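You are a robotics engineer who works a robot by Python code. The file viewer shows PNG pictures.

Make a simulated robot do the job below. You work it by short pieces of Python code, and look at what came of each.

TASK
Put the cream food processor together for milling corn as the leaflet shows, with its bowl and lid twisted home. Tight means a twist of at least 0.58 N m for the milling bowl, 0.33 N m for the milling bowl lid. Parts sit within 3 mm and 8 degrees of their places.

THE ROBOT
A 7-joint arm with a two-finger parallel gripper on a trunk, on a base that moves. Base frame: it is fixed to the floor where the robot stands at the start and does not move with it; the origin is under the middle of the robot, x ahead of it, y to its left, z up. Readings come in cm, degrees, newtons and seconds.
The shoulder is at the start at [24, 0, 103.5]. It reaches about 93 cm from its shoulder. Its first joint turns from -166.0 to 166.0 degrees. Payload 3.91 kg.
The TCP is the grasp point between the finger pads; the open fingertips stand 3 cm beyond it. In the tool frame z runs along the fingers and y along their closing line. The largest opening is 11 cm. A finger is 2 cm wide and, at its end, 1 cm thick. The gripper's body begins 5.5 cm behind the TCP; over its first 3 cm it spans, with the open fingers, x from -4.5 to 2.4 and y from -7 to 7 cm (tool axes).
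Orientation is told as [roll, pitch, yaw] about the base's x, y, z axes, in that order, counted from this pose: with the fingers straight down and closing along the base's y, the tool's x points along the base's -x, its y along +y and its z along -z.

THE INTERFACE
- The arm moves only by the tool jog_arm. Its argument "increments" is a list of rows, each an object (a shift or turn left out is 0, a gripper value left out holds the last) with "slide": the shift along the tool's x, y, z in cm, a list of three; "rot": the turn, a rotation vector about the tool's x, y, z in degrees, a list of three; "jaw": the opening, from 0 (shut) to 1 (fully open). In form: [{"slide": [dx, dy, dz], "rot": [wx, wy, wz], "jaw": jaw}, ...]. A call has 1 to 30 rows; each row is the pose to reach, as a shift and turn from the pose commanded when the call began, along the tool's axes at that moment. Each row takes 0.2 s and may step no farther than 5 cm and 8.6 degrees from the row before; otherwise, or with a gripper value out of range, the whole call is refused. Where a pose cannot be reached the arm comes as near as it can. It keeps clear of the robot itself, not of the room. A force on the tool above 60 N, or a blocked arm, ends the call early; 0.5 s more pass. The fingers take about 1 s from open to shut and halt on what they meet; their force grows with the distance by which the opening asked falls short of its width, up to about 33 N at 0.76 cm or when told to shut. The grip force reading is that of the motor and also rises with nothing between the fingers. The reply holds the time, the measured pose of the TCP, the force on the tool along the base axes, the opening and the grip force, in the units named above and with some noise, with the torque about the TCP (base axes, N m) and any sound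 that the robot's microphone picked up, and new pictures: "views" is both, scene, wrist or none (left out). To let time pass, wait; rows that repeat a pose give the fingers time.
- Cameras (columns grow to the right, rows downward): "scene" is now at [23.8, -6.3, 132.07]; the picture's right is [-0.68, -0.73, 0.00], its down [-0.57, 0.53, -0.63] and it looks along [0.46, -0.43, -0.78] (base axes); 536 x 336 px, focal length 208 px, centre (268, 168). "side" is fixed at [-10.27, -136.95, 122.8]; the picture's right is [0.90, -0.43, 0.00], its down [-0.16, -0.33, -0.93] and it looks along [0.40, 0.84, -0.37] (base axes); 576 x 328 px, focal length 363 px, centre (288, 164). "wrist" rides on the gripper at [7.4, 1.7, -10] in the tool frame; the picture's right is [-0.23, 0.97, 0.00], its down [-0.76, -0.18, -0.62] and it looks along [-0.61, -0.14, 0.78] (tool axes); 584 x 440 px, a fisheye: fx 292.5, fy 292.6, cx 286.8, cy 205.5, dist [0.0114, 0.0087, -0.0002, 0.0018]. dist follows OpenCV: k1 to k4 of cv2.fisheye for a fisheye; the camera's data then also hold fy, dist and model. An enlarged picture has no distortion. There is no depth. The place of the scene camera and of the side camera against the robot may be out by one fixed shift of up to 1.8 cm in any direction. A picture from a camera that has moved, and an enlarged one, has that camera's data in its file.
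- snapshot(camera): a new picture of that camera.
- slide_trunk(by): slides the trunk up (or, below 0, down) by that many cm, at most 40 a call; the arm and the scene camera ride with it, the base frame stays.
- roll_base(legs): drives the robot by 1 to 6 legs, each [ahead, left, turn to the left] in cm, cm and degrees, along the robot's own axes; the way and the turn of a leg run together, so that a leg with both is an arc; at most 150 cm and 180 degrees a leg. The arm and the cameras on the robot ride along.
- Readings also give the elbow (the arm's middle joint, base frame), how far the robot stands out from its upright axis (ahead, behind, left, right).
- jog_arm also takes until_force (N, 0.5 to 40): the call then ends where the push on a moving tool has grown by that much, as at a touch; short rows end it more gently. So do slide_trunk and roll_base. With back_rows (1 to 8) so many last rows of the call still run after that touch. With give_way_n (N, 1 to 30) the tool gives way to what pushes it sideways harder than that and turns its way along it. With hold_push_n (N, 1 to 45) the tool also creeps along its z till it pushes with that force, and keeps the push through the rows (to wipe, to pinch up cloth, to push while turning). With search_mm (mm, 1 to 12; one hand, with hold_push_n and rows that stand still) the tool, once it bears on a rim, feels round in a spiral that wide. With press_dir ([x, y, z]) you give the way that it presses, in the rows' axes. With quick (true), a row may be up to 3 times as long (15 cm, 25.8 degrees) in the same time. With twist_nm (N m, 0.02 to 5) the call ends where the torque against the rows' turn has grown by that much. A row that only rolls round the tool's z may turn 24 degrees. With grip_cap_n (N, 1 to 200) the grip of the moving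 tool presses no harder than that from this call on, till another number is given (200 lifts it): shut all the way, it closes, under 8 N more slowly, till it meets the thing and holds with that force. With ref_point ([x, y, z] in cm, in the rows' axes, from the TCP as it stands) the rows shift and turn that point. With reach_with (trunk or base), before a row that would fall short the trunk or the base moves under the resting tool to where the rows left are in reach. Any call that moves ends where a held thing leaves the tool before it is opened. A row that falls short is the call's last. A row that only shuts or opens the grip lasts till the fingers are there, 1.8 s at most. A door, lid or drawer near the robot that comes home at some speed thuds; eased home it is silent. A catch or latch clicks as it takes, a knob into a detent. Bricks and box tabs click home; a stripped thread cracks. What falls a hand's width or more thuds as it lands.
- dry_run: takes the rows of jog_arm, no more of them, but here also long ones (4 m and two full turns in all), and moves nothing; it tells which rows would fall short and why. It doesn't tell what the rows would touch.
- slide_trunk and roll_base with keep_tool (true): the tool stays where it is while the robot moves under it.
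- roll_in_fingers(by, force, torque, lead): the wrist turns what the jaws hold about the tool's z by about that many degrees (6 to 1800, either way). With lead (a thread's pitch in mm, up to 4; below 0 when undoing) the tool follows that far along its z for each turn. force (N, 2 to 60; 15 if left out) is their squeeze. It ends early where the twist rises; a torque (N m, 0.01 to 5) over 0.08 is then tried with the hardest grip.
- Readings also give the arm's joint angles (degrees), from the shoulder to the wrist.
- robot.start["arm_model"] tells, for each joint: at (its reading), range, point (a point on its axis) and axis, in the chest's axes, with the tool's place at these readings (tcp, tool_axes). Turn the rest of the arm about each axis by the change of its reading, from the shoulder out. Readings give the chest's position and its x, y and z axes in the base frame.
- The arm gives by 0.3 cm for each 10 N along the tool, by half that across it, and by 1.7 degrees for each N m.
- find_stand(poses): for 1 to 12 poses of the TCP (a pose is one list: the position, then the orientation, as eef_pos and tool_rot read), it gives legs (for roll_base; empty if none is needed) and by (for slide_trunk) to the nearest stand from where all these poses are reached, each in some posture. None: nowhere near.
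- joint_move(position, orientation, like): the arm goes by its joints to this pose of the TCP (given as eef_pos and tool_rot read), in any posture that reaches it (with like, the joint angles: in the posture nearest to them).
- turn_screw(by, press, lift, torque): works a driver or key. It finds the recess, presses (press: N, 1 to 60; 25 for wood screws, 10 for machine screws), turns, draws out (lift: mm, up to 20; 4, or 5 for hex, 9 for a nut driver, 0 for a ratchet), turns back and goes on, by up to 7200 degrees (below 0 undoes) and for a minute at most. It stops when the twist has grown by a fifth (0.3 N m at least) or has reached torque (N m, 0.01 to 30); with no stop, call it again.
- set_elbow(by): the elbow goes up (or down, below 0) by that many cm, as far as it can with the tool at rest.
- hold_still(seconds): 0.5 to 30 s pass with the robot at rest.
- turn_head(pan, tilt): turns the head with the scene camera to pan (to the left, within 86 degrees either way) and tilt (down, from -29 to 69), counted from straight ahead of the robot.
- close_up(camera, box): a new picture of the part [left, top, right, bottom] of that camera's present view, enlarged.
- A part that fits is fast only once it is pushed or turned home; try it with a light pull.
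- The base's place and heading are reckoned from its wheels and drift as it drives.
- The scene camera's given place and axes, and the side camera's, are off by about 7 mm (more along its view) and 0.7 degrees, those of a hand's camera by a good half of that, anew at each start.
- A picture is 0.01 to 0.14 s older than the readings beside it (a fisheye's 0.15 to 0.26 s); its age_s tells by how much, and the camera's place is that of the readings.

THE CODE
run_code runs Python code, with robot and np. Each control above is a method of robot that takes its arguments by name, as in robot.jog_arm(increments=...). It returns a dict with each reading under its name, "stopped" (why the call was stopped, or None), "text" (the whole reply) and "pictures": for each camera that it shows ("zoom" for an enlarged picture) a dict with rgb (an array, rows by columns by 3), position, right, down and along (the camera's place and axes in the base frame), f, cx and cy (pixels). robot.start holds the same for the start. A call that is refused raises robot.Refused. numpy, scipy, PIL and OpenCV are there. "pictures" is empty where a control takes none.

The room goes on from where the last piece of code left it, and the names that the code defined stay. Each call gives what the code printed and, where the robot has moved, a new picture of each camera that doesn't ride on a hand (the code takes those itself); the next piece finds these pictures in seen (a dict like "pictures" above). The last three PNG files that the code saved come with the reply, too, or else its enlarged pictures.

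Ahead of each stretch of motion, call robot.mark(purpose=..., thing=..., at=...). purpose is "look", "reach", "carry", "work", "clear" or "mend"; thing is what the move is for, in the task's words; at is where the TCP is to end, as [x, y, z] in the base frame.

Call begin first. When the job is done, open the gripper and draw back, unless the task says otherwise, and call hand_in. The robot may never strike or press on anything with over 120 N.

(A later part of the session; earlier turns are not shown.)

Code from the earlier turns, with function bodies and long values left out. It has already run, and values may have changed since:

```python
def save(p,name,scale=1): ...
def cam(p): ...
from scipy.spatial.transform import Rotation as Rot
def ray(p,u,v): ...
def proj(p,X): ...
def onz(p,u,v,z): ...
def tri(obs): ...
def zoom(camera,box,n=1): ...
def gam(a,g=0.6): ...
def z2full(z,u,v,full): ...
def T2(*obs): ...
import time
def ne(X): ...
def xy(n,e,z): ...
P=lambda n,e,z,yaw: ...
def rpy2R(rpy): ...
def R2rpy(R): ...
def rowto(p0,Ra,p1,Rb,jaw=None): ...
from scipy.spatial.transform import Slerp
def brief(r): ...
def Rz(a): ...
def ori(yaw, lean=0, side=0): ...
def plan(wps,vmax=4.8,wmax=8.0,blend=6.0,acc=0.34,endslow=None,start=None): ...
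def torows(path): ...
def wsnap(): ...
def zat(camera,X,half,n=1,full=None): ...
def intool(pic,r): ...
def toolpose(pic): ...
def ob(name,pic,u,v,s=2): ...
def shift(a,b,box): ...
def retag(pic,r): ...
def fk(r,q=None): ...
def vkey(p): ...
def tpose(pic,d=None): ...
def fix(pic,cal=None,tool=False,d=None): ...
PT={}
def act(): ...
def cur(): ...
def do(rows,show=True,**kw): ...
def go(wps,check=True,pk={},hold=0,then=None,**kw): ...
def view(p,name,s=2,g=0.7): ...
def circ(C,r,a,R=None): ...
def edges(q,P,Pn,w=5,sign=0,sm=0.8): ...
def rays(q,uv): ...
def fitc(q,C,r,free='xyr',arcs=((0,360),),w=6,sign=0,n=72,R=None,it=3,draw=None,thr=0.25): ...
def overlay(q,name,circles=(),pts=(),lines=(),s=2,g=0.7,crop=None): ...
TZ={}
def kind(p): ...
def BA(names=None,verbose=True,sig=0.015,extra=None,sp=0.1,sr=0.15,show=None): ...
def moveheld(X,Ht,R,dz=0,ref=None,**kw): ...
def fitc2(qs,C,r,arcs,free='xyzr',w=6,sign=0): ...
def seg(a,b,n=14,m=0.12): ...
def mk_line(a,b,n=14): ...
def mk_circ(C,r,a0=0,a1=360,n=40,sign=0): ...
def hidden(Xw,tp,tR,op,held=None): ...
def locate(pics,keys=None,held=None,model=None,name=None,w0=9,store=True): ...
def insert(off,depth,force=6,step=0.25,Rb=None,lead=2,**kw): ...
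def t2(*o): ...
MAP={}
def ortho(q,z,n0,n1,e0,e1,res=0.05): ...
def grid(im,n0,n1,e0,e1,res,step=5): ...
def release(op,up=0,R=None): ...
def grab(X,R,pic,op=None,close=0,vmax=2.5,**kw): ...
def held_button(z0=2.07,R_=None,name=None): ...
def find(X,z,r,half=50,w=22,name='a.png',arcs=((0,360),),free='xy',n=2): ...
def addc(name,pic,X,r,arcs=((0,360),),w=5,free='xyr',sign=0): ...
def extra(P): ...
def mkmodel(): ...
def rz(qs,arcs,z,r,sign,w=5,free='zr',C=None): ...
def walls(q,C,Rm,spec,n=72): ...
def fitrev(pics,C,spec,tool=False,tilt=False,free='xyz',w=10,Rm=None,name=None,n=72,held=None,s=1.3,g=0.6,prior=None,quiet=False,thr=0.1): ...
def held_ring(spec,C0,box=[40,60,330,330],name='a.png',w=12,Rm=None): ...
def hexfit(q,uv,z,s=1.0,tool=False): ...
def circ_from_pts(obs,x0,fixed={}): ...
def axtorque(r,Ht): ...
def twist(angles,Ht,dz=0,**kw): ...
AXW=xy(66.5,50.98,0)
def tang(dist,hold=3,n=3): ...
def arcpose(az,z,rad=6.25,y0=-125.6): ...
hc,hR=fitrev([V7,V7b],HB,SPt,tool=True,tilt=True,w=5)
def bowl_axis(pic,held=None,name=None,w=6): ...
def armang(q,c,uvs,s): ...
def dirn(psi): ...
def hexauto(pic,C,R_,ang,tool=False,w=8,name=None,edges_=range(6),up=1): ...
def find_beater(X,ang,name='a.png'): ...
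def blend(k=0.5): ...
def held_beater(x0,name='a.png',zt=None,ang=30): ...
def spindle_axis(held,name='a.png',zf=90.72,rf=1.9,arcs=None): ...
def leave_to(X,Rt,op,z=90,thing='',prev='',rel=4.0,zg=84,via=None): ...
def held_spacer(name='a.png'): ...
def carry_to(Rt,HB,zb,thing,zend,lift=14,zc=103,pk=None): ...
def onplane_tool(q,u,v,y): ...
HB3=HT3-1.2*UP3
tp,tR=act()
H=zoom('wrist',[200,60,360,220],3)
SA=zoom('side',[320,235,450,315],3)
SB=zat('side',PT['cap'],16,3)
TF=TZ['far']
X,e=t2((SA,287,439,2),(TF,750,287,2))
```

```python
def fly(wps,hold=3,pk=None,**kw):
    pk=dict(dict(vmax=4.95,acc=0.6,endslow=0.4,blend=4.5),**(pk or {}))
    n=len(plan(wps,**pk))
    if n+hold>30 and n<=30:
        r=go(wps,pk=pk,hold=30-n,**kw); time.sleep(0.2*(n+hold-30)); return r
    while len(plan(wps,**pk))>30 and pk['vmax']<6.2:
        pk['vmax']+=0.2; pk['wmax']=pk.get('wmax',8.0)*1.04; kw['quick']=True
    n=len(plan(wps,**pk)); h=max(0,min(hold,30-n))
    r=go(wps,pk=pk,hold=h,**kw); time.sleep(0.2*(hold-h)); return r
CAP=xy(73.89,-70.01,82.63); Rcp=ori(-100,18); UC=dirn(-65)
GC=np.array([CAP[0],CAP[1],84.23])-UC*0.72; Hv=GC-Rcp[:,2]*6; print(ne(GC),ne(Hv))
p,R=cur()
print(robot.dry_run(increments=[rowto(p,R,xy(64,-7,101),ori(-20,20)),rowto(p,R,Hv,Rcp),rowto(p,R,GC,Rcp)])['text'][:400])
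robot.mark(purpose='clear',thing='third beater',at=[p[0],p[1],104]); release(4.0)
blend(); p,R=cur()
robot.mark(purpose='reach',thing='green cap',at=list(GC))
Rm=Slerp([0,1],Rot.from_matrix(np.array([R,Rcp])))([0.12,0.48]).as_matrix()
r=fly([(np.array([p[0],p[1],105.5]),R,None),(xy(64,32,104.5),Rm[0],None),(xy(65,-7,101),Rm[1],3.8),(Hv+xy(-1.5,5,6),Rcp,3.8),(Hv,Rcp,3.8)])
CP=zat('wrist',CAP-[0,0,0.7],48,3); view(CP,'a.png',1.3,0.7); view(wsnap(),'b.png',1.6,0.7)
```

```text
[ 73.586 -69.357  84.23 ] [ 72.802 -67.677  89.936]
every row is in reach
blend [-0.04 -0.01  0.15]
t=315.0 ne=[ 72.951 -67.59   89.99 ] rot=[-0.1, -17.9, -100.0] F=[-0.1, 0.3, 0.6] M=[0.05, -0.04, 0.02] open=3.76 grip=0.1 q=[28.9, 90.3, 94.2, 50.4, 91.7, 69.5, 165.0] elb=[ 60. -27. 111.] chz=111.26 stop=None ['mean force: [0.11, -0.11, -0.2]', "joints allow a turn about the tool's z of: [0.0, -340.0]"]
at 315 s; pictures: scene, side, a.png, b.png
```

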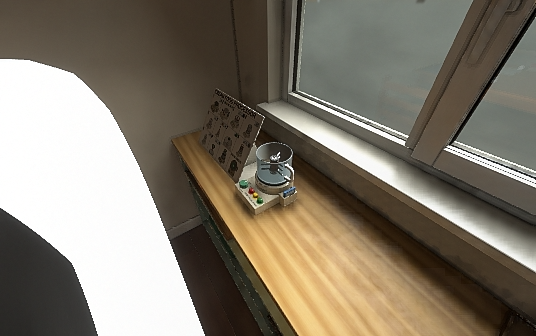

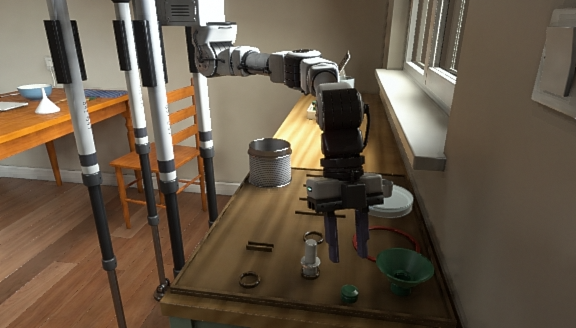

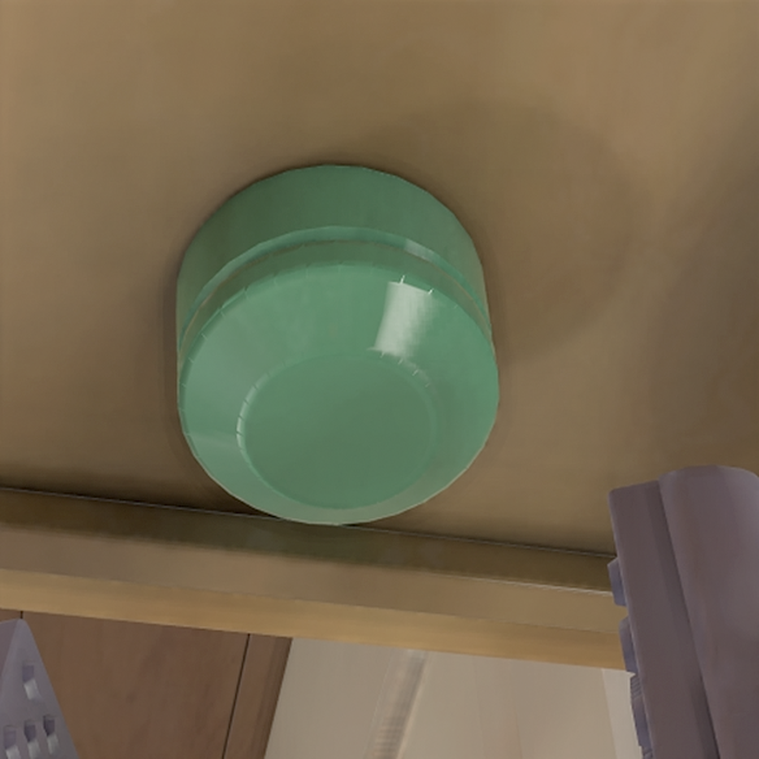

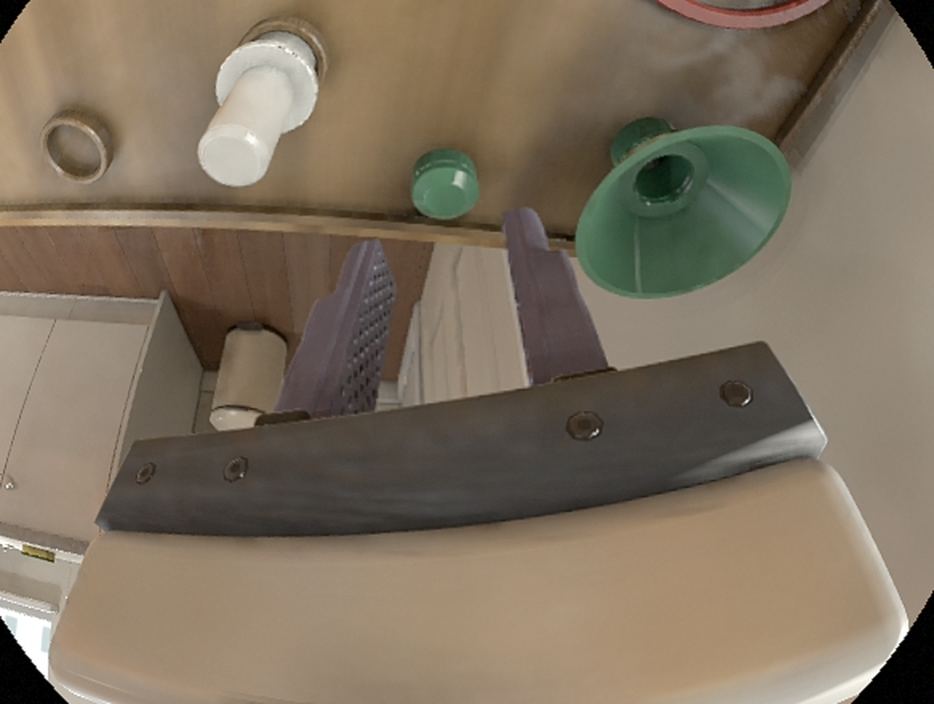

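```python
CSP=[('o',1.39,1.41,0.02,0),('c',0.87,1.75,None,0)]
c,_=fitrev([CP],[CAP[0],CAP[1],80.88],CSP,w=16,free='xy',name='a.png')
c2,_=fitrev([CP],c,CSP,w=4,free='xyz'); c3_,_=fitrev([CP],c,CSP[:1],w=4,free='xyz')
FW=zoom('wrist',[350,60,510,220],3); view(FW,'b.png',1.5,0.7)
PW=zoom('wrist',[100,0,230,130],3); view(PW,'c.png',1.5,0.9)
```

```text
fitrev [ 73.924 -70.132  80.88 ] tilt [0. 0.] sd [0.002 0.001] med 0.85 inl 79 139
fitrev [ 73.96  -70.252  80.746] tilt [0. 0.] sd [0.003 0.007 0.009] med 0.55 inl 93 138
fitrev [ 73.961 -70.257  80.737] tilt [0. 0.] sd [0.003 0.007 0.009] med 0.27 inl 67 72
at 315 s; pictures: a.png, b.png, c.png
```

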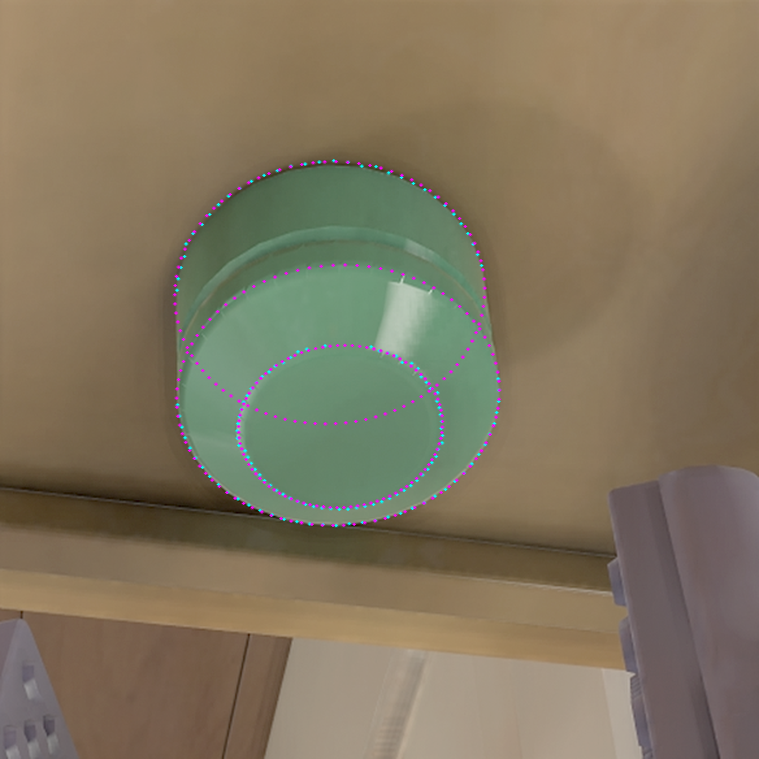

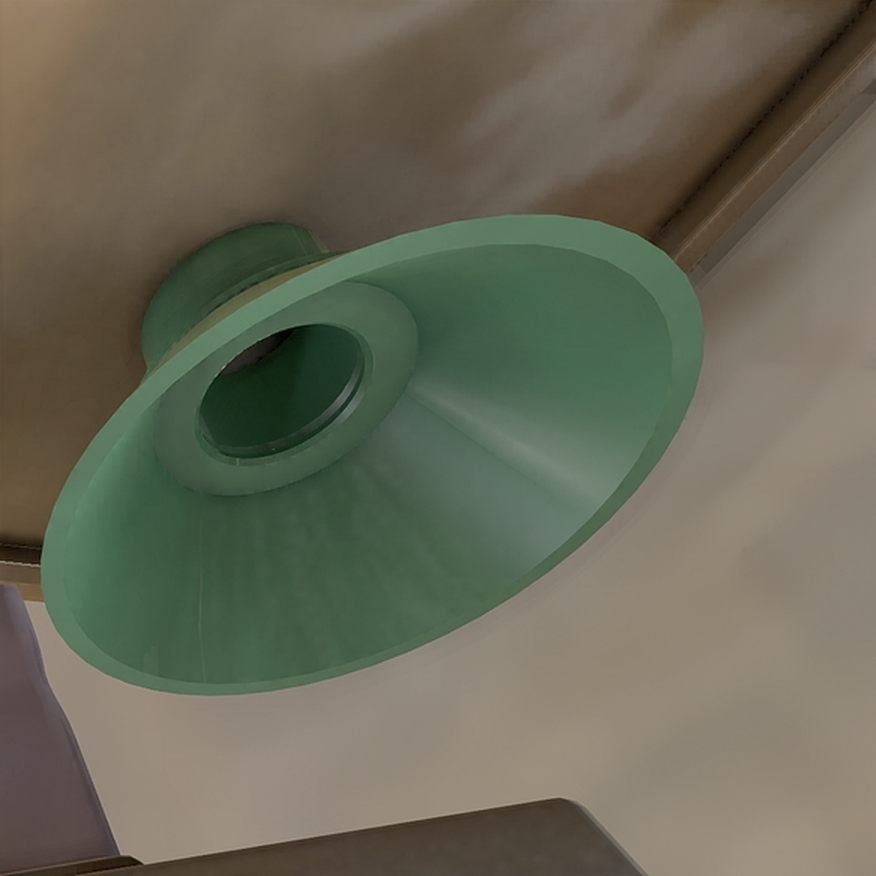

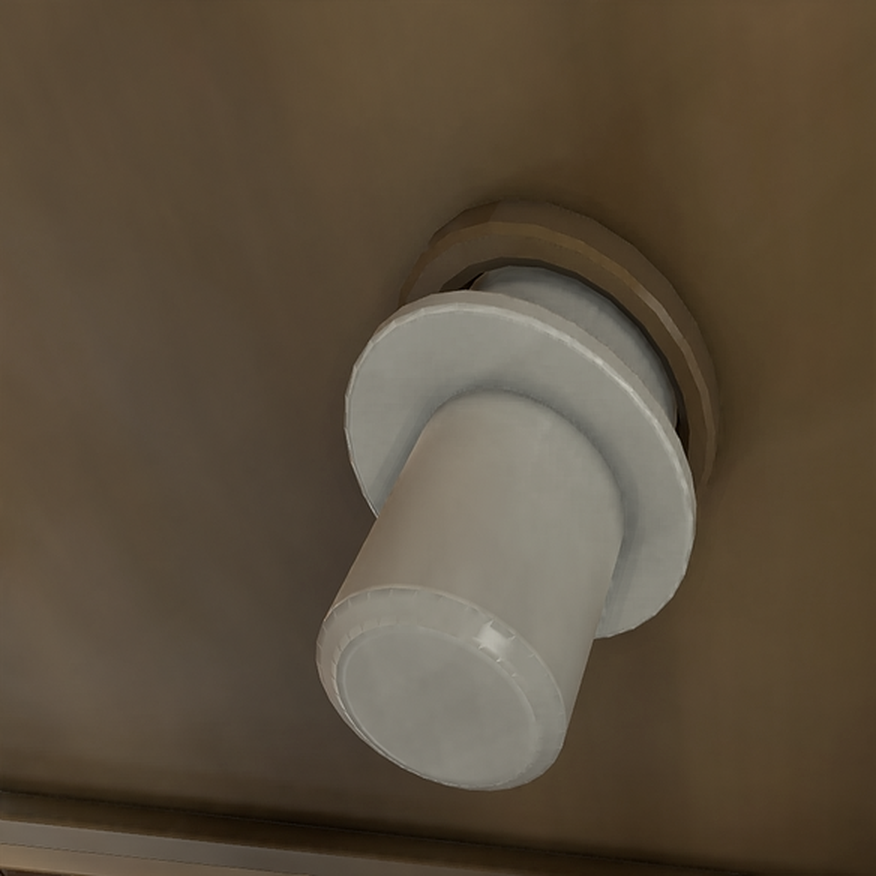

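```python
blend(); UC=dirn(-62)
GC=np.array([c[0],c[1],84.2])+xy(0.01,-0.03,0)-UC*0.72
r=grab(GC,ori(-97,18),CP,op=3.7,vmax=2.2)
HC=zoom('wrist',[215,85,345,215],3); tp,tR=tpose(HC)
cc_,_=fitrev([HC],[c[0],c[1],80.88],CSP,w=16,free='xy',name='a.png')
cc2,_=fitrev([HC],cc_,CSP[:1],w=4,free='xyz')
HBC=tR.T@(cc_-tp); HBC2=tR.T@(cc2-tp); UPC=tR.T@np.array([0,0,1.]); print(HBC,HBC2,UPC)
```

```text
blend [0.05 0.   0.02]
t=317.3 ne=[ 73.499 -69.331  84.38 ] rot=[0.0, -17.8, -96.6] F=[0.2, 0.1, -0.7] M=[0.0, -0.01, 0.02] open=2.66 grip=33.0 q=[35.2, 85.5, 95.5, 39.0, 92.7, 65.7, 166.3] elb=[ 58. -30. 108.] chz=111.26 stop=None ["joints allow a turn about the tool's z of: [0.0, -340.0]"]
fitrev [ 74.    -69.953  80.88 ] tilt [0. 0.] sd [0.002 0.002] med 1.47 inl 48 115
fitrev [ 74.044 -70.124  80.666] tilt [0. 0.] sd [0.004 0.007 0.007] med 0.24 inl 43 43
[0.354 0.047 3.388] [0.256 0.004 3.644] [-0.305 -0.002 -0.952]
at 317 s; pictures: scene, side, a.png
```

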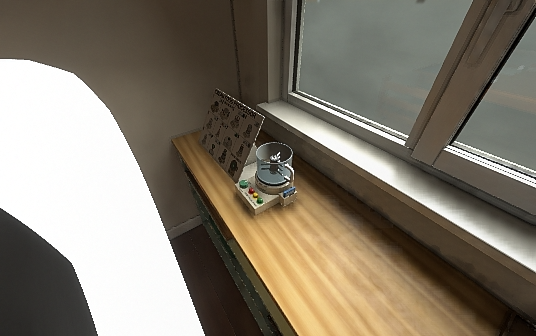

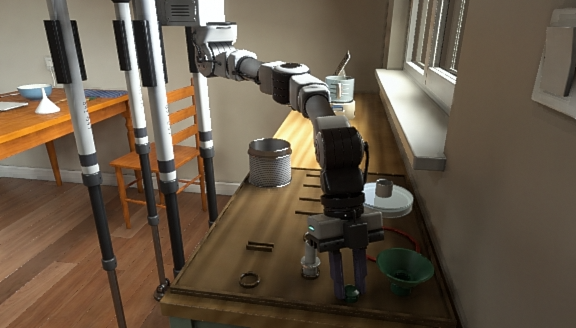

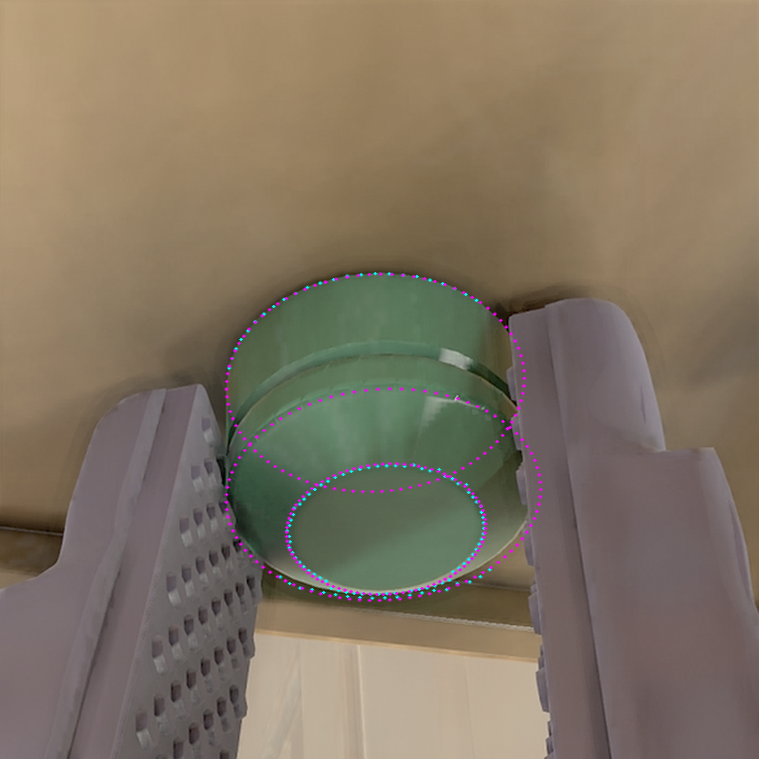

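```python
HBc=0.6*HBC+0.4*HBC2
Rt=ori(55,17.8)
robot.mark(purpose='carry',thing='green cap',at=list(AXW+[0,0,95.92]-Rt@HBc))
blend(); p,R=cur(); T=AXW+xy(0.02,0.04,97.9)-Rt@HBc; print(ne(T))
Rm=Slerp([0,1],Rot.from_matrix(np.array([R,Rt])))([0.04,0.55,0.92]).as_matrix()
r=fly([(p-R[:,2]*10,Rm[0],None),(xy(65,-7,102),Rm[1],None),(xy(65,36,105),Rm[2],None),(T+[0,0,3.3],Rt,None),(T,Rt,None)],pk=dict(blend=4,acc=0.5,endslow=0.3))
P1=zoom('wrist',[130,20,430,280],3)
P2=zat('wrist',AXW+[0,0,97.3],50,3); view(P2,'b.png',1.3,0.9)
tp,tR=tpose(P1)
cr,_=fitrev([P1],AXW+[0,0,98.28],[('c',6.45,0,None,0)],w=8,held=[(HBc[0],HBc[1],1.5,HBc[2]-1.7,HBc[2])],name='a.png',g=1.0)
print('held',ne(tp+tR@HBc))
SC=zat('side',AXW+[0,0,97],8,3); view(SC,'c.png',1.5,0.8)
```

```text
blend [-0.06  0.21 -0.37]
[ 66.55   50.253 101.319]
t=323.4 ne=[ 66.438  50.293 101.24 ] rot=[-0.2, -17.7, 54.9] F=[0.5, -0.6, 0.2] M=[0.01, -0.03, 0.02] open=2.66 grip=33.3 q=[-89.6, 99.3, 88.4, 69.5, 98.4, 88.5, 110.2] elb=[ 34.  29. 117.] chz=111.31 stop=None ['mean force: [0.2, 0.3, -0.27]', "joints allow a turn about the tool's z of: [60.0, -290.0]"]
fitrev [66.436 51.135 98.478] tilt [0. 0.] sd [0.006 0.004 0.01 ] med 0.45 inl 49 56
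held [66.436 51.158 97.868]
at 323 s; pictures: scene, side, b.png, a.png, c.png
```

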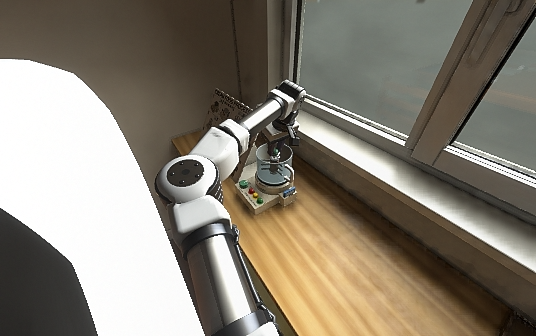

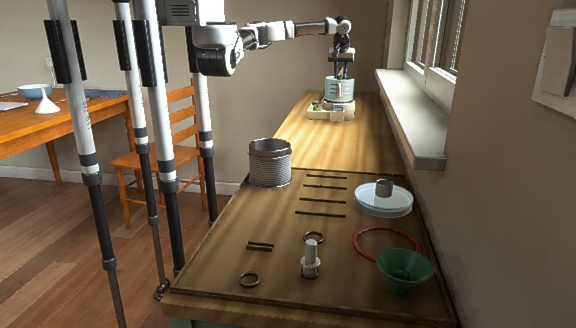

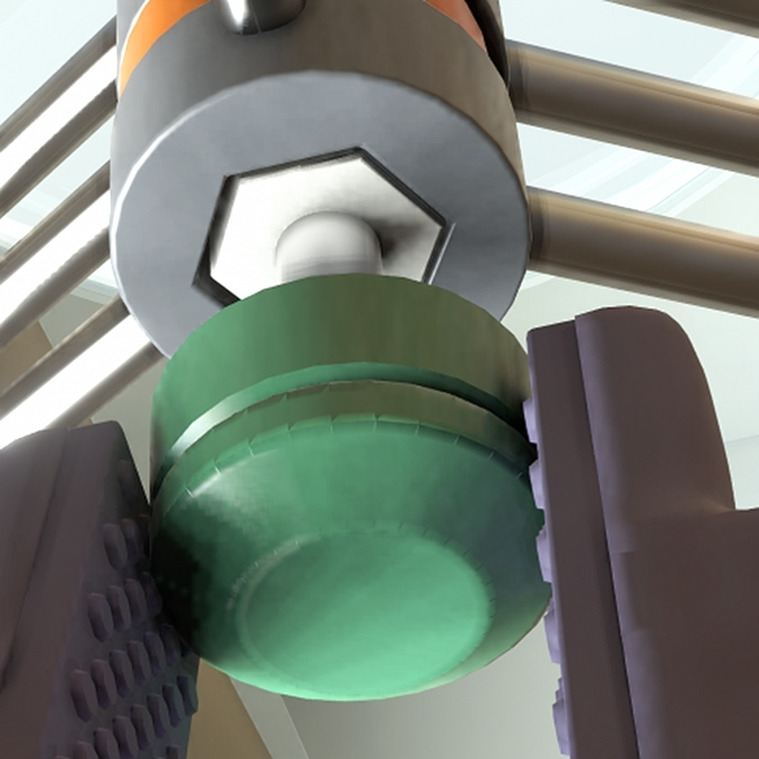

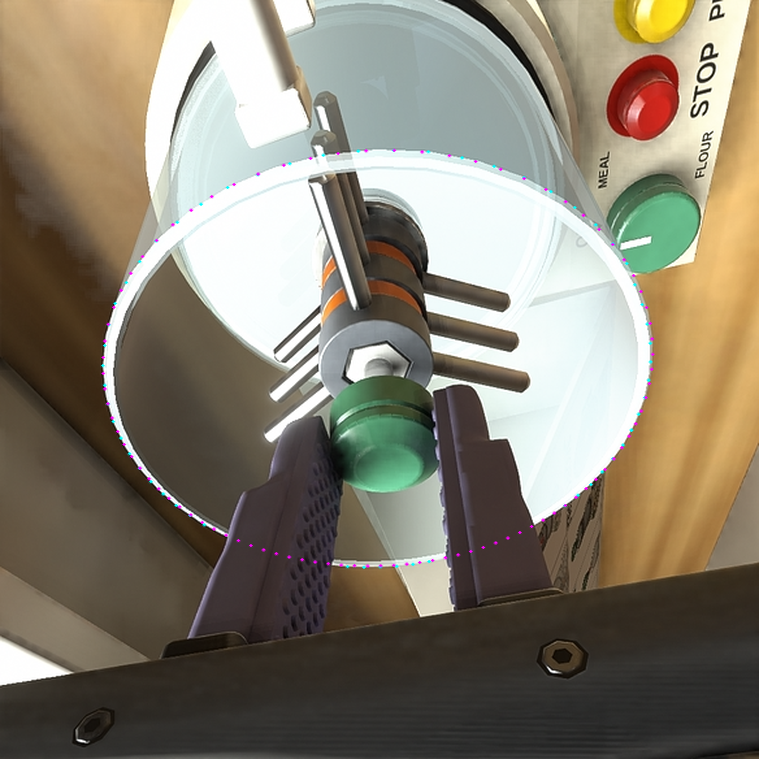

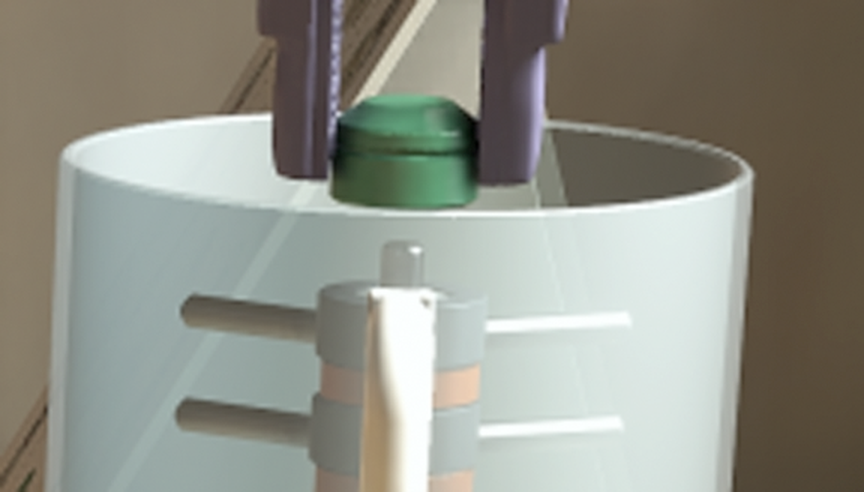

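```python
q=fix(P2); s_=759/584; tp,tR=tpose(P2); d=[]
ch,_,s=fitc(q,[cr[0],cr[1],96.1],1.54,'xyz',arcs=((235-120,235+100),),w=14,it=4,draw=d); print('hub',ne(ch),s)
hx=[(230,181),(358,155),(441,227),(209,273)]
P_=[onz(q,u/s_,v/s_,cr[2]-98.28+95.89) for u,v in hx]; print([ne(x).round(2) for x in P_],'centre',ne((P_[2]+P_[3])/2))
CSP2=[('o',1.36,1.41,0.02,0),('c',0.85,1.75,None,0)]
ck,_=fitrev([P2],tp+tR@HBc,CSP2,w=6,free='xy',name='a.png'); ck2,_=fitrev([P2],ck,CSP2[:1],w=4,free='xyz')
SCs=zat('scene',AXW+[0,0,97],8,3); view(SCs,'b.png',1.5,0.8)
```

```text
hub [66.486 50.929 96.252] (0.69, 26, 44)
[array([67.01, 50.27, 96.09]), array([66.07, 50.29, 96.09]), array([65.62, 51.08, 96.09]), array([67.4 , 51.03, 96.09])] centre [66.512 51.058 96.088]
fitrev [66.456 51.133 97.868] tilt [0. 0.] sd [0.002 0.002] med 1.09 inl 56 115
fitrev [66.43  51.085 97.908] tilt [0. 0.] sd [0.005 0.004 0.006] med 0.25 inl 42 45
at 323 s; pictures: a.png, b.png
```

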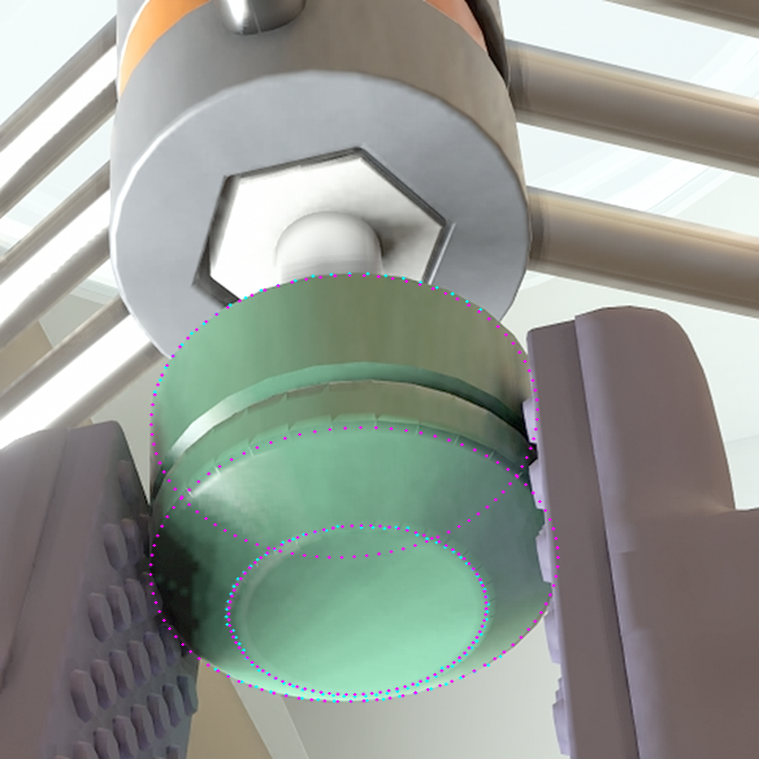

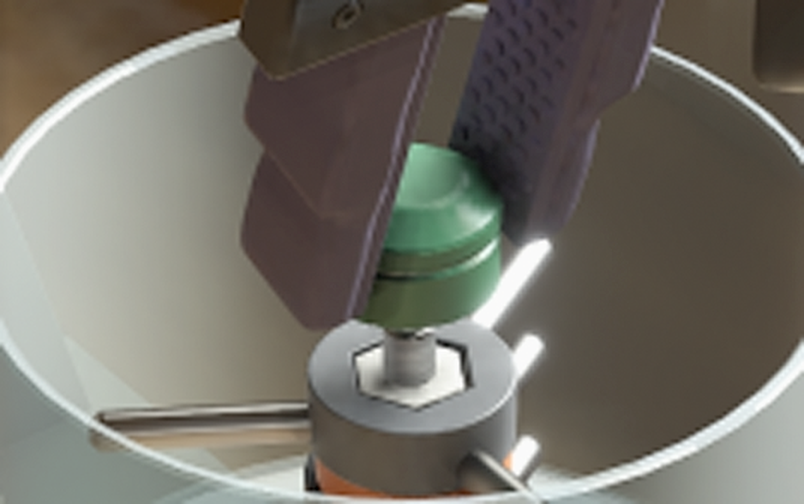

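```python
robot.mark(purpose='work',thing='green cap',at=list(cur()[0]-[0,0,1.8]))
r=insert(xy(0.04,-0.06,0),2.5,force=15,step=0.25,lead=2)
tp,tR=act(); print('bottom',ne(tp+tR@HBc))
H=zoom('wrist',[200,60,360,220],3); view(H,'a.png',1.2,0.8)
view(zat('side',AXW+[0,0,96],8,3),'b.png',1.5,0.8)
```

```text
t=325.7 ne=[66.593 50.194 99.38 ] rot=[-0.1, -18.2, 55.0] F=[-1.9, 1.5, 13.8] M=[0.13, 0.03, 0.04] open=2.66 grip=32.9 q=[-89.6, 98.0, 89.6, 70.4, 99.7, 87.0, 109.0] elb=[ 34.  29. 116.] chz=111.33 stop=None ["joints allow a turn about the tool's z of: [60.0, -300.0]", 'heard: snap']
went [ 0.179 -0.162 -1.843]
bottom [66.615 50.943 95.975]
at 326 s; pictures: scene, side, a.png, b.png
```

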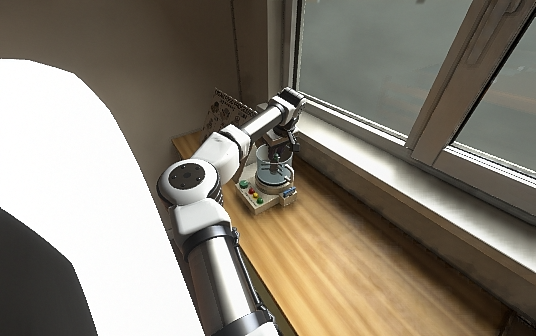

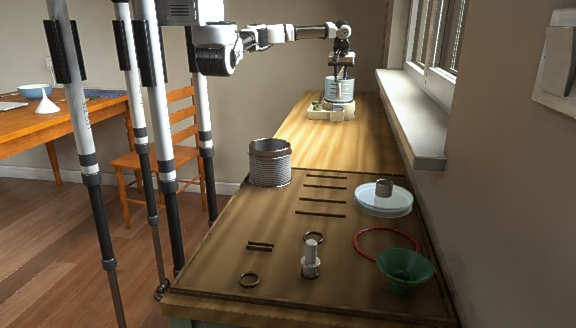

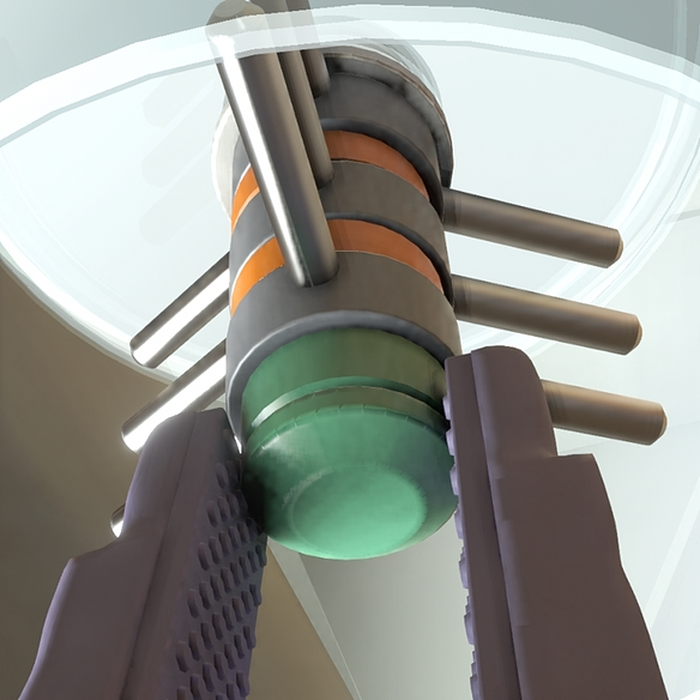

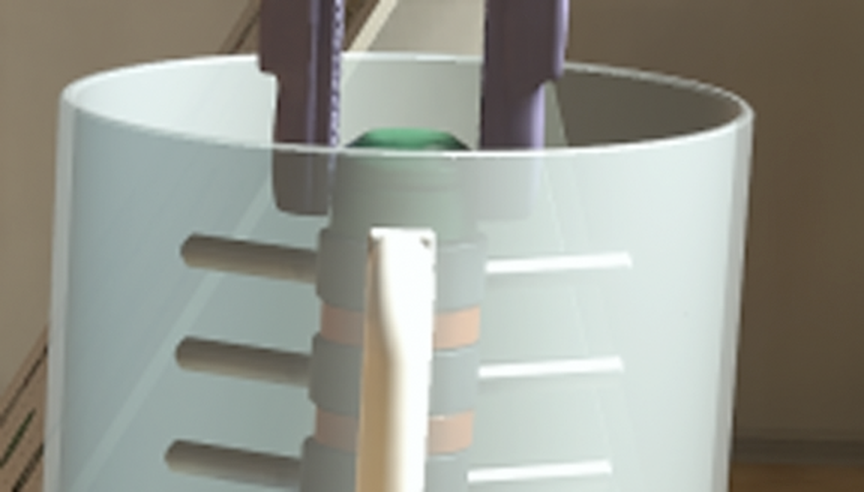

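```python
SV=zoom('side',[218,132,322,192],3); view(SV,'a.png',2,0.7)
SV2=zoom('side',[243,134,297,165],3); view(SV2,'b.png',2,0.7)
view(TZ['sieve'],'c.png',2,0.7)
```

```text
at 326 s; pictures: a.png, b.png, c.png
```

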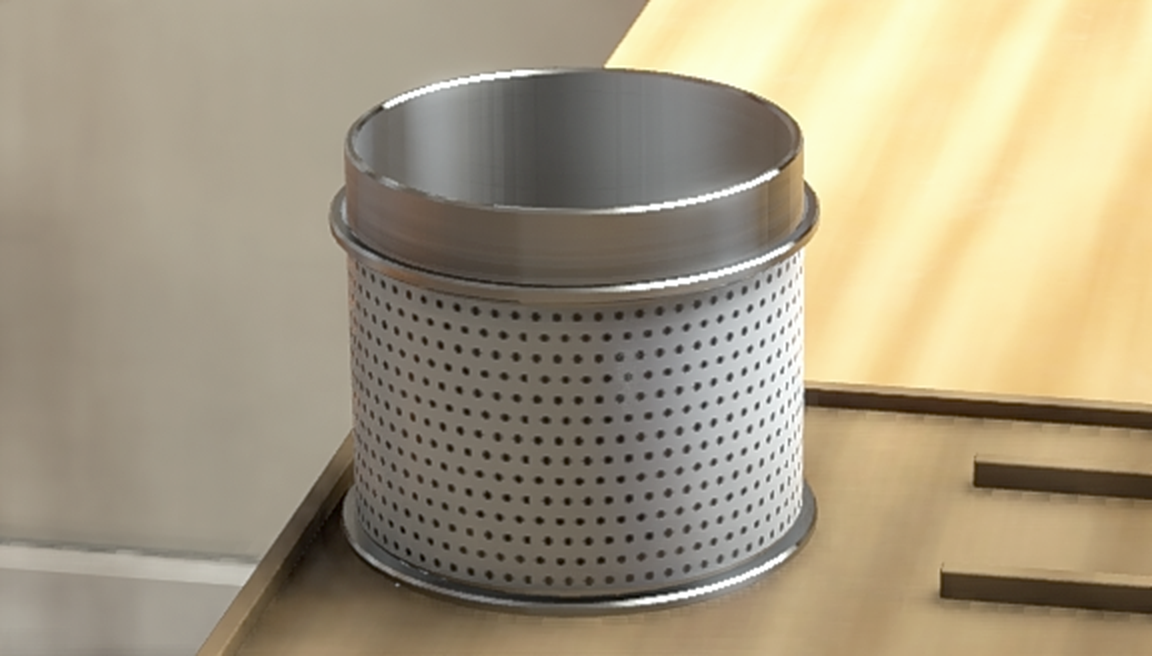

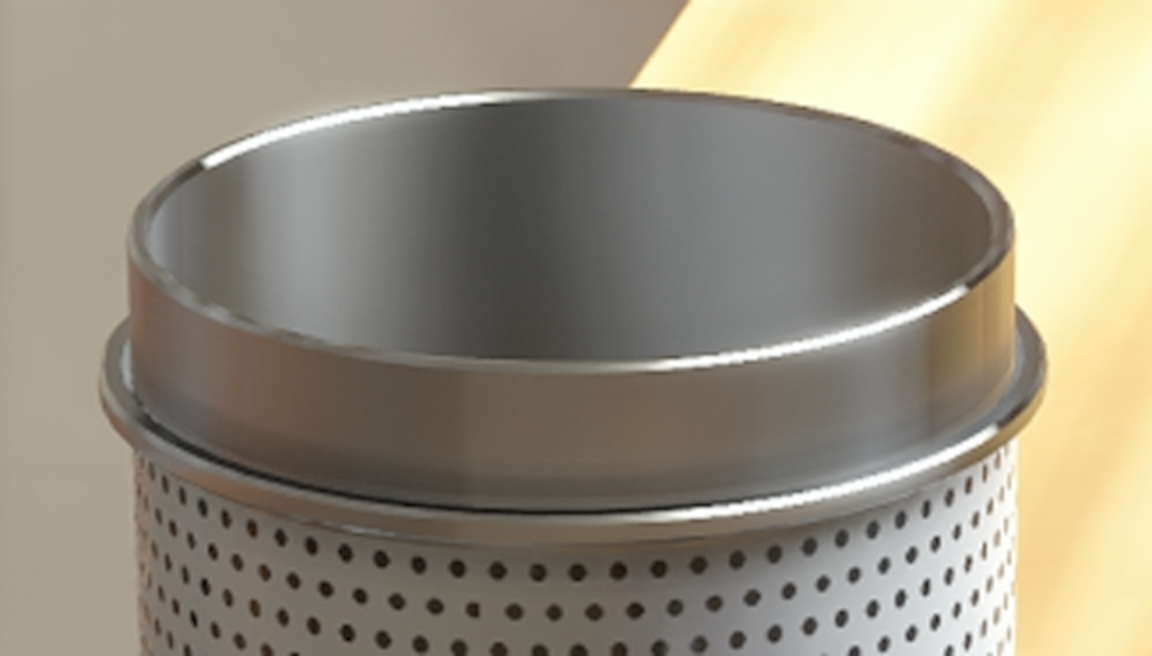

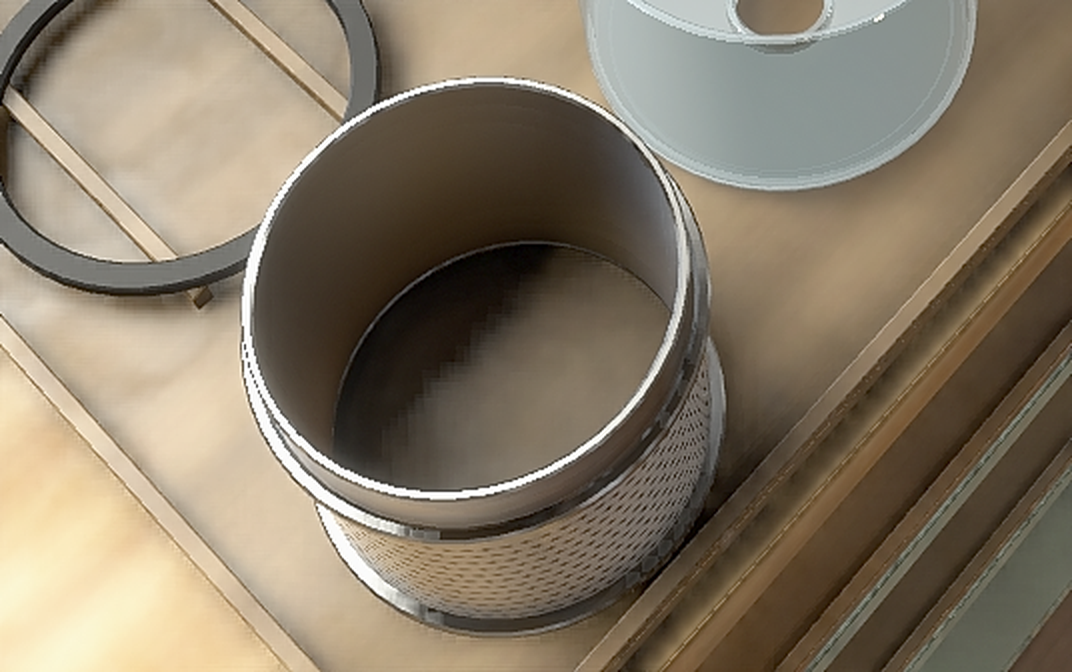

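```python
TS=TZ['sieve']
top=circ_from_pts([(SV2,2,[(128,245),(1016,232),(590,88),(575,370),(300,125),(850,125),(300,340),(850,335)]),(TS,2,[(244,310),(490,76),(692,250),(445,502),(320,145),(620,120),(640,412),(300,445)])],[*xy(51,-27,91.3),5.7])
fl=circ_from_pts([(SV2,2,[(99,385),(1049,368),(575,535),(300,503),(850,503)]),(TS,2,[(241,345),(711,290),(460,540),(320,498),(640,460)])],[*top[:2],89.3,6.1])
bt=circ_from_pts([(SV,2,[(341,520),(818,510),(590,617),(450,598),(720,594)]),(TS,2,[(727,410),(500,638),(400,612),(640,592),(330,545)])],[*top[:2],80.9,6.1])
qs=fix(SV2); 
# heights on the near wall
o=np.array(qs['position']); dn=o-top[:3]; dn[2]=0; dn/=np.linalg.norm(dn)
def hwall(q,u,v,C,r):
    o,d=ray(q,u,v); a=d[:2]@d[:2]; oc=(o-C[:3])[:2]; b=2*d[:2]@oc; c=oc@oc-r*r; t=(-b-np.sqrt(b*b-4*a*c))/(2*a); return (o+d*t)[2]
print([round(hwall(qs,575/2,v/2,top,r_),2) for v,r_ in ((371,top[3]),(510,top[3]),(527,fl[3]),(548,fl[3]))])
print('inner r',top[3]*(995-150)/(1016-128))
q1=fix(SV); print([round(hwall(q1,580/2,v/2,top,r_),2) for v,r_ in ((597,top[3]),(607,fl[3]),(618,fl[3]))])
```

```text
[ 51.044 -26.401  91.15 ] 5.637 rms 0.132
[ 51.188 -26.5    89.276] 6.139 rms 0.093
[ 51.135 -26.436  81.028] 6.189 rms 0.124
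[np.float64(91.15), np.float64(89.35), np.float64(89.31), np.float64(89.04)]
inner r 5.36415598780779
[np.float64(81.22), np.float64(81.19), np.float64(80.9)]
at 326 s; pictures: none, as the robot has not moved
```

```python
SVc=xy(51.1,-26.45,91.16)
p,R=cur()
for yw in (145,165,125):
    Rs=ori(yw); u=dirn(yw+125); G=SVc+u*5.53+[0,0,1.82]
    ps=[(xy(63,-7,103),ori(100)),(G+[0,0,5],Rs),(G,Rs),(G+[0,0,6],Rs),(xy(63,-7,107),Rs),(AXW+u*5.53+[0,0,113.5],Rs),(AXW+u*5.53+[0,0,101.4],Rs)]
    print(yw,ne(G),robot.dry_run(increments=[rowto(p,R,a,b) for a,b in ps])['text'][:500])
print(hR, R2rpy(hR) if hR is not None else None)
```

```text
145 [ 51.1  -31.98  92.98] every row is in reach
165 [ 52.991 -31.647  92.98 ] every row is in reach
125 [ 49.209 -31.647  92.98 ] every row is in reach
[[ 1.    -0.     0.001]
 [ 0.    -1.    -0.002]
 [ 0.001  0.002 -1.   ]] [   0.107    0.037 -180.   ]
at 326 s; pictures: scene, side
```

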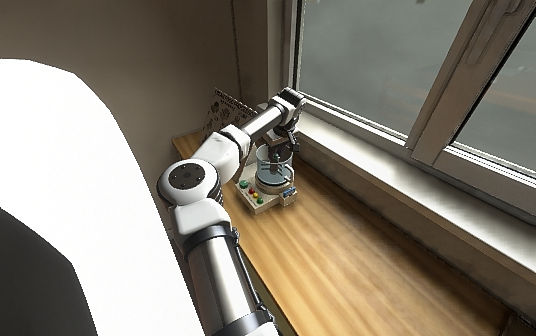

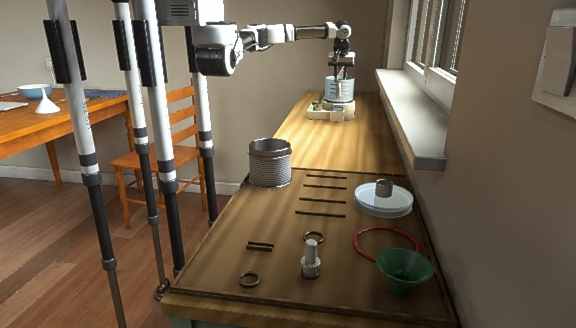

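```python
SBb=zat('side',AXW+[0,0,90],10,3); q=fix(SBb)
overlay(q,'a.png',[(AXW+xy(0,0.05,z_),r_,None) for z_,r_ in ((89.13,6.45),(98.28,6.45))],s=2,g=0.8)
view(SBb,'b.png',2,0.8)
SBs=zat('scene',AXW+[0,0,90],12,3); view(SBs,'c.png',2,0.8)
cri,_=fitrev([P1],cr,[('c',6.2,0,None,0)],w=3,free='xy',held=[(HBc[0],HBc[1],1.5,HBc[2]-1.7,HBc[2])])
print(fitc(fix(P1),cr,6.2,'r',w=3,arcs=((235-130,235-20),(235+20,235+130))))
```

```text
fitrev [66.493 51.124 98.478] tilt [0. 0.] sd [0.004 0.005] med 0.52 inl 43 55
(array([83.751,  3.781, 98.478]), np.float64(6.224716953151964), (1.5, 13, 38))
at 326 s; pictures: a.png, b.png, c.png
```

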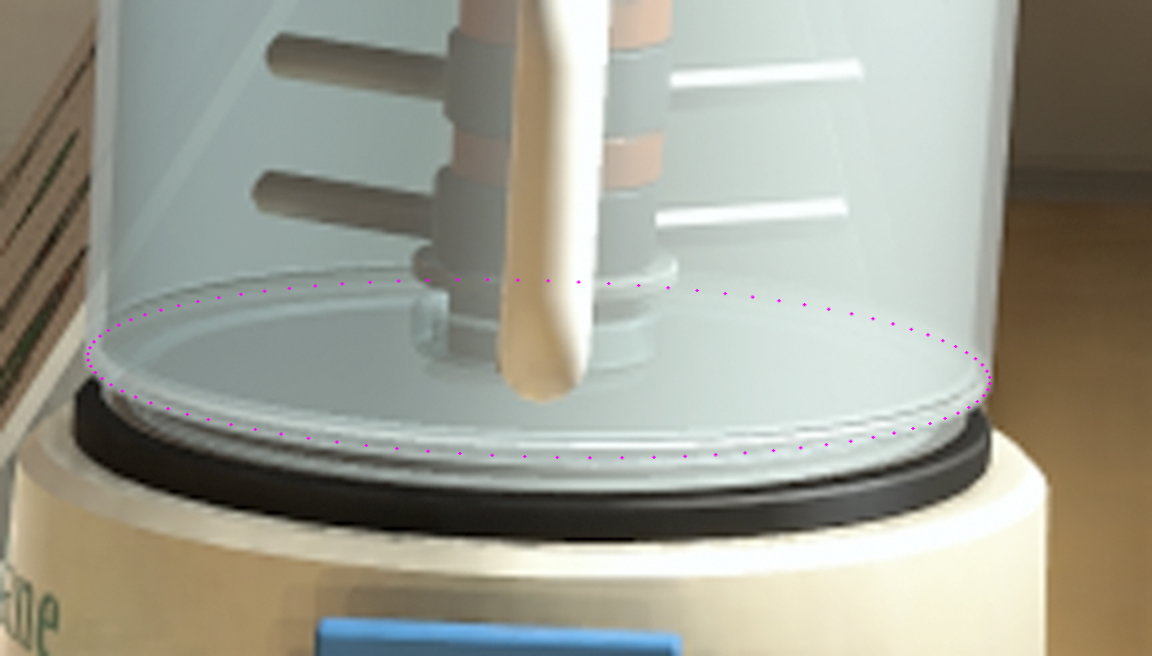

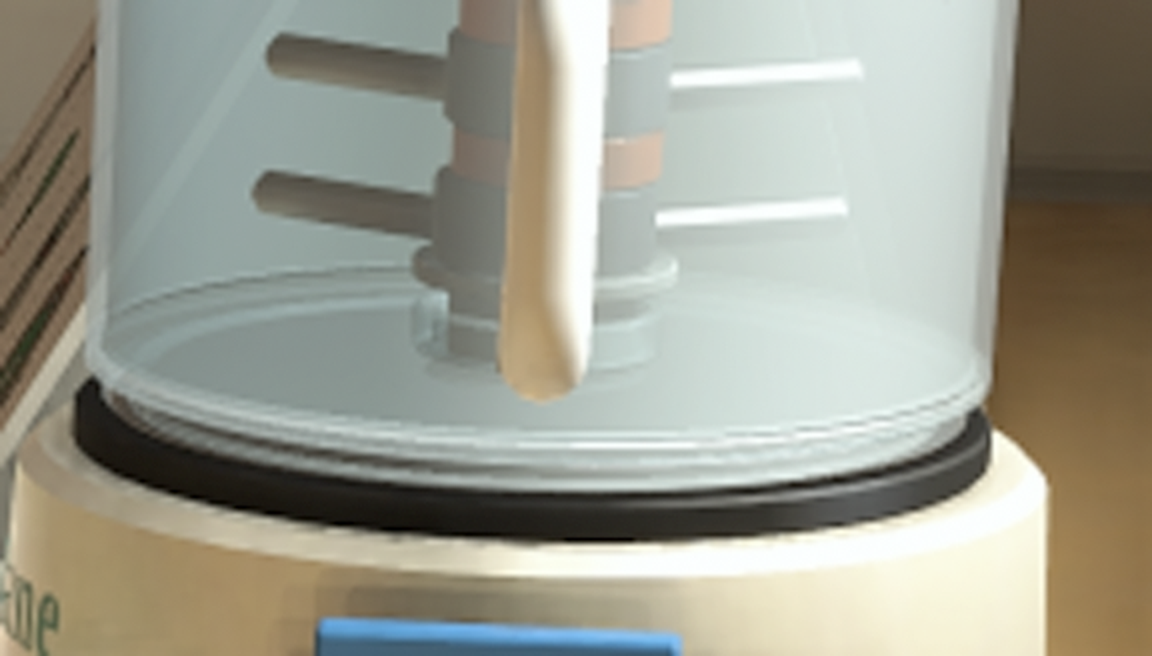

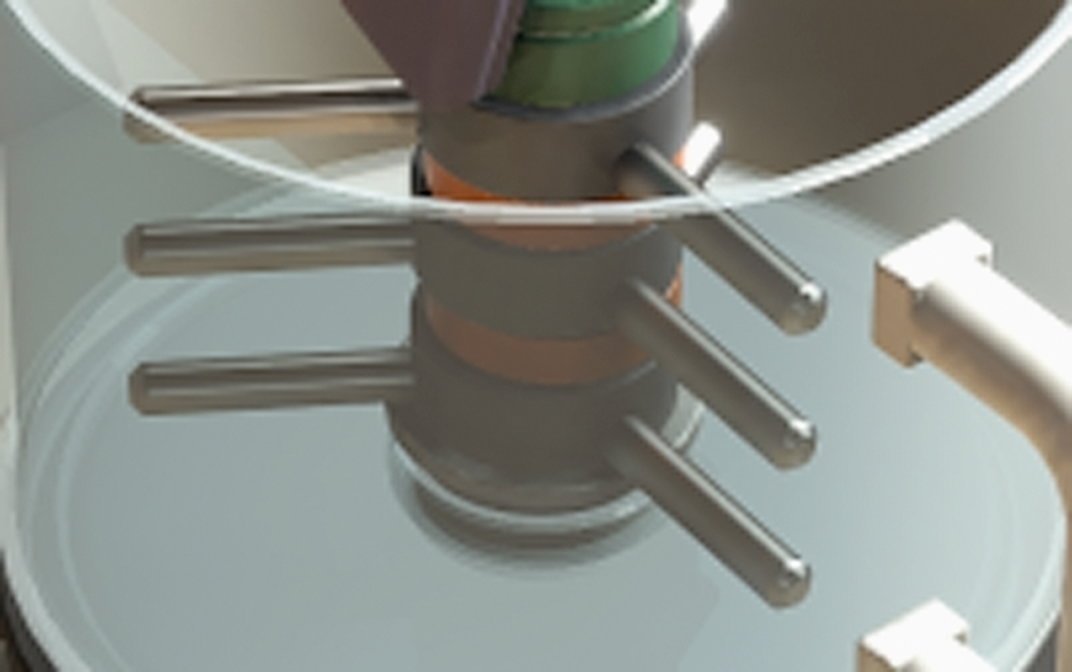

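```python
Rs=ori(145); u=dirn(270); G=SVc+u*5.53+[0,0,1.77]
p,R=cur()
robot.mark(purpose='clear',thing='green cap',at=[p[0],p[1],105]); release(3.6)
blend(); p,R=cur()
robot.mark(purpose='reach',thing='sieve drum',at=list(G))
Rm=Slerp([0,1],Rot.from_matrix(np.array([R,Rs])))([0.2,0.65]).as_matrix()
r=fly([(np.array([p[0],p[1],105.5]),R,None),(xy(64.5,32,105),Rm[0],None),(xy(63.5,-7,103),Rm[1],3.0),(G+xy(3,2.5,8.5),Rs,3.0),(G+[0,0,4.5],Rs,3.0)])
SW=zoom('wrist',[90,20,390,320],3); view(SW,'a.png',1.5,0.8); view(wsnap(),'b.png',1.6,0.7)
```

```text
blend [ 0.03 -0.47 -0.18]
t=332.1 ne=[ 50.987 -32.003  97.13 ] rot=[0.1, -0.3, 144.9] F=[0.3, -0.4, 0.8] M=[0.0, 0.03, 0.0] open=3.03 grip=0.1 q=[-20.1, 106.9, 84.6, 136.6, 74.4, 81.2, -115.9] elb=[ 63.   2. 122.] chz=111.18 stop=None ['mean force: [-0.6, -0.09, -0.29]', "joints allow a turn about the tool's z of: [290.0, -60.0]"]
at 332 s; pictures: scene, side, a.png, b.png
```

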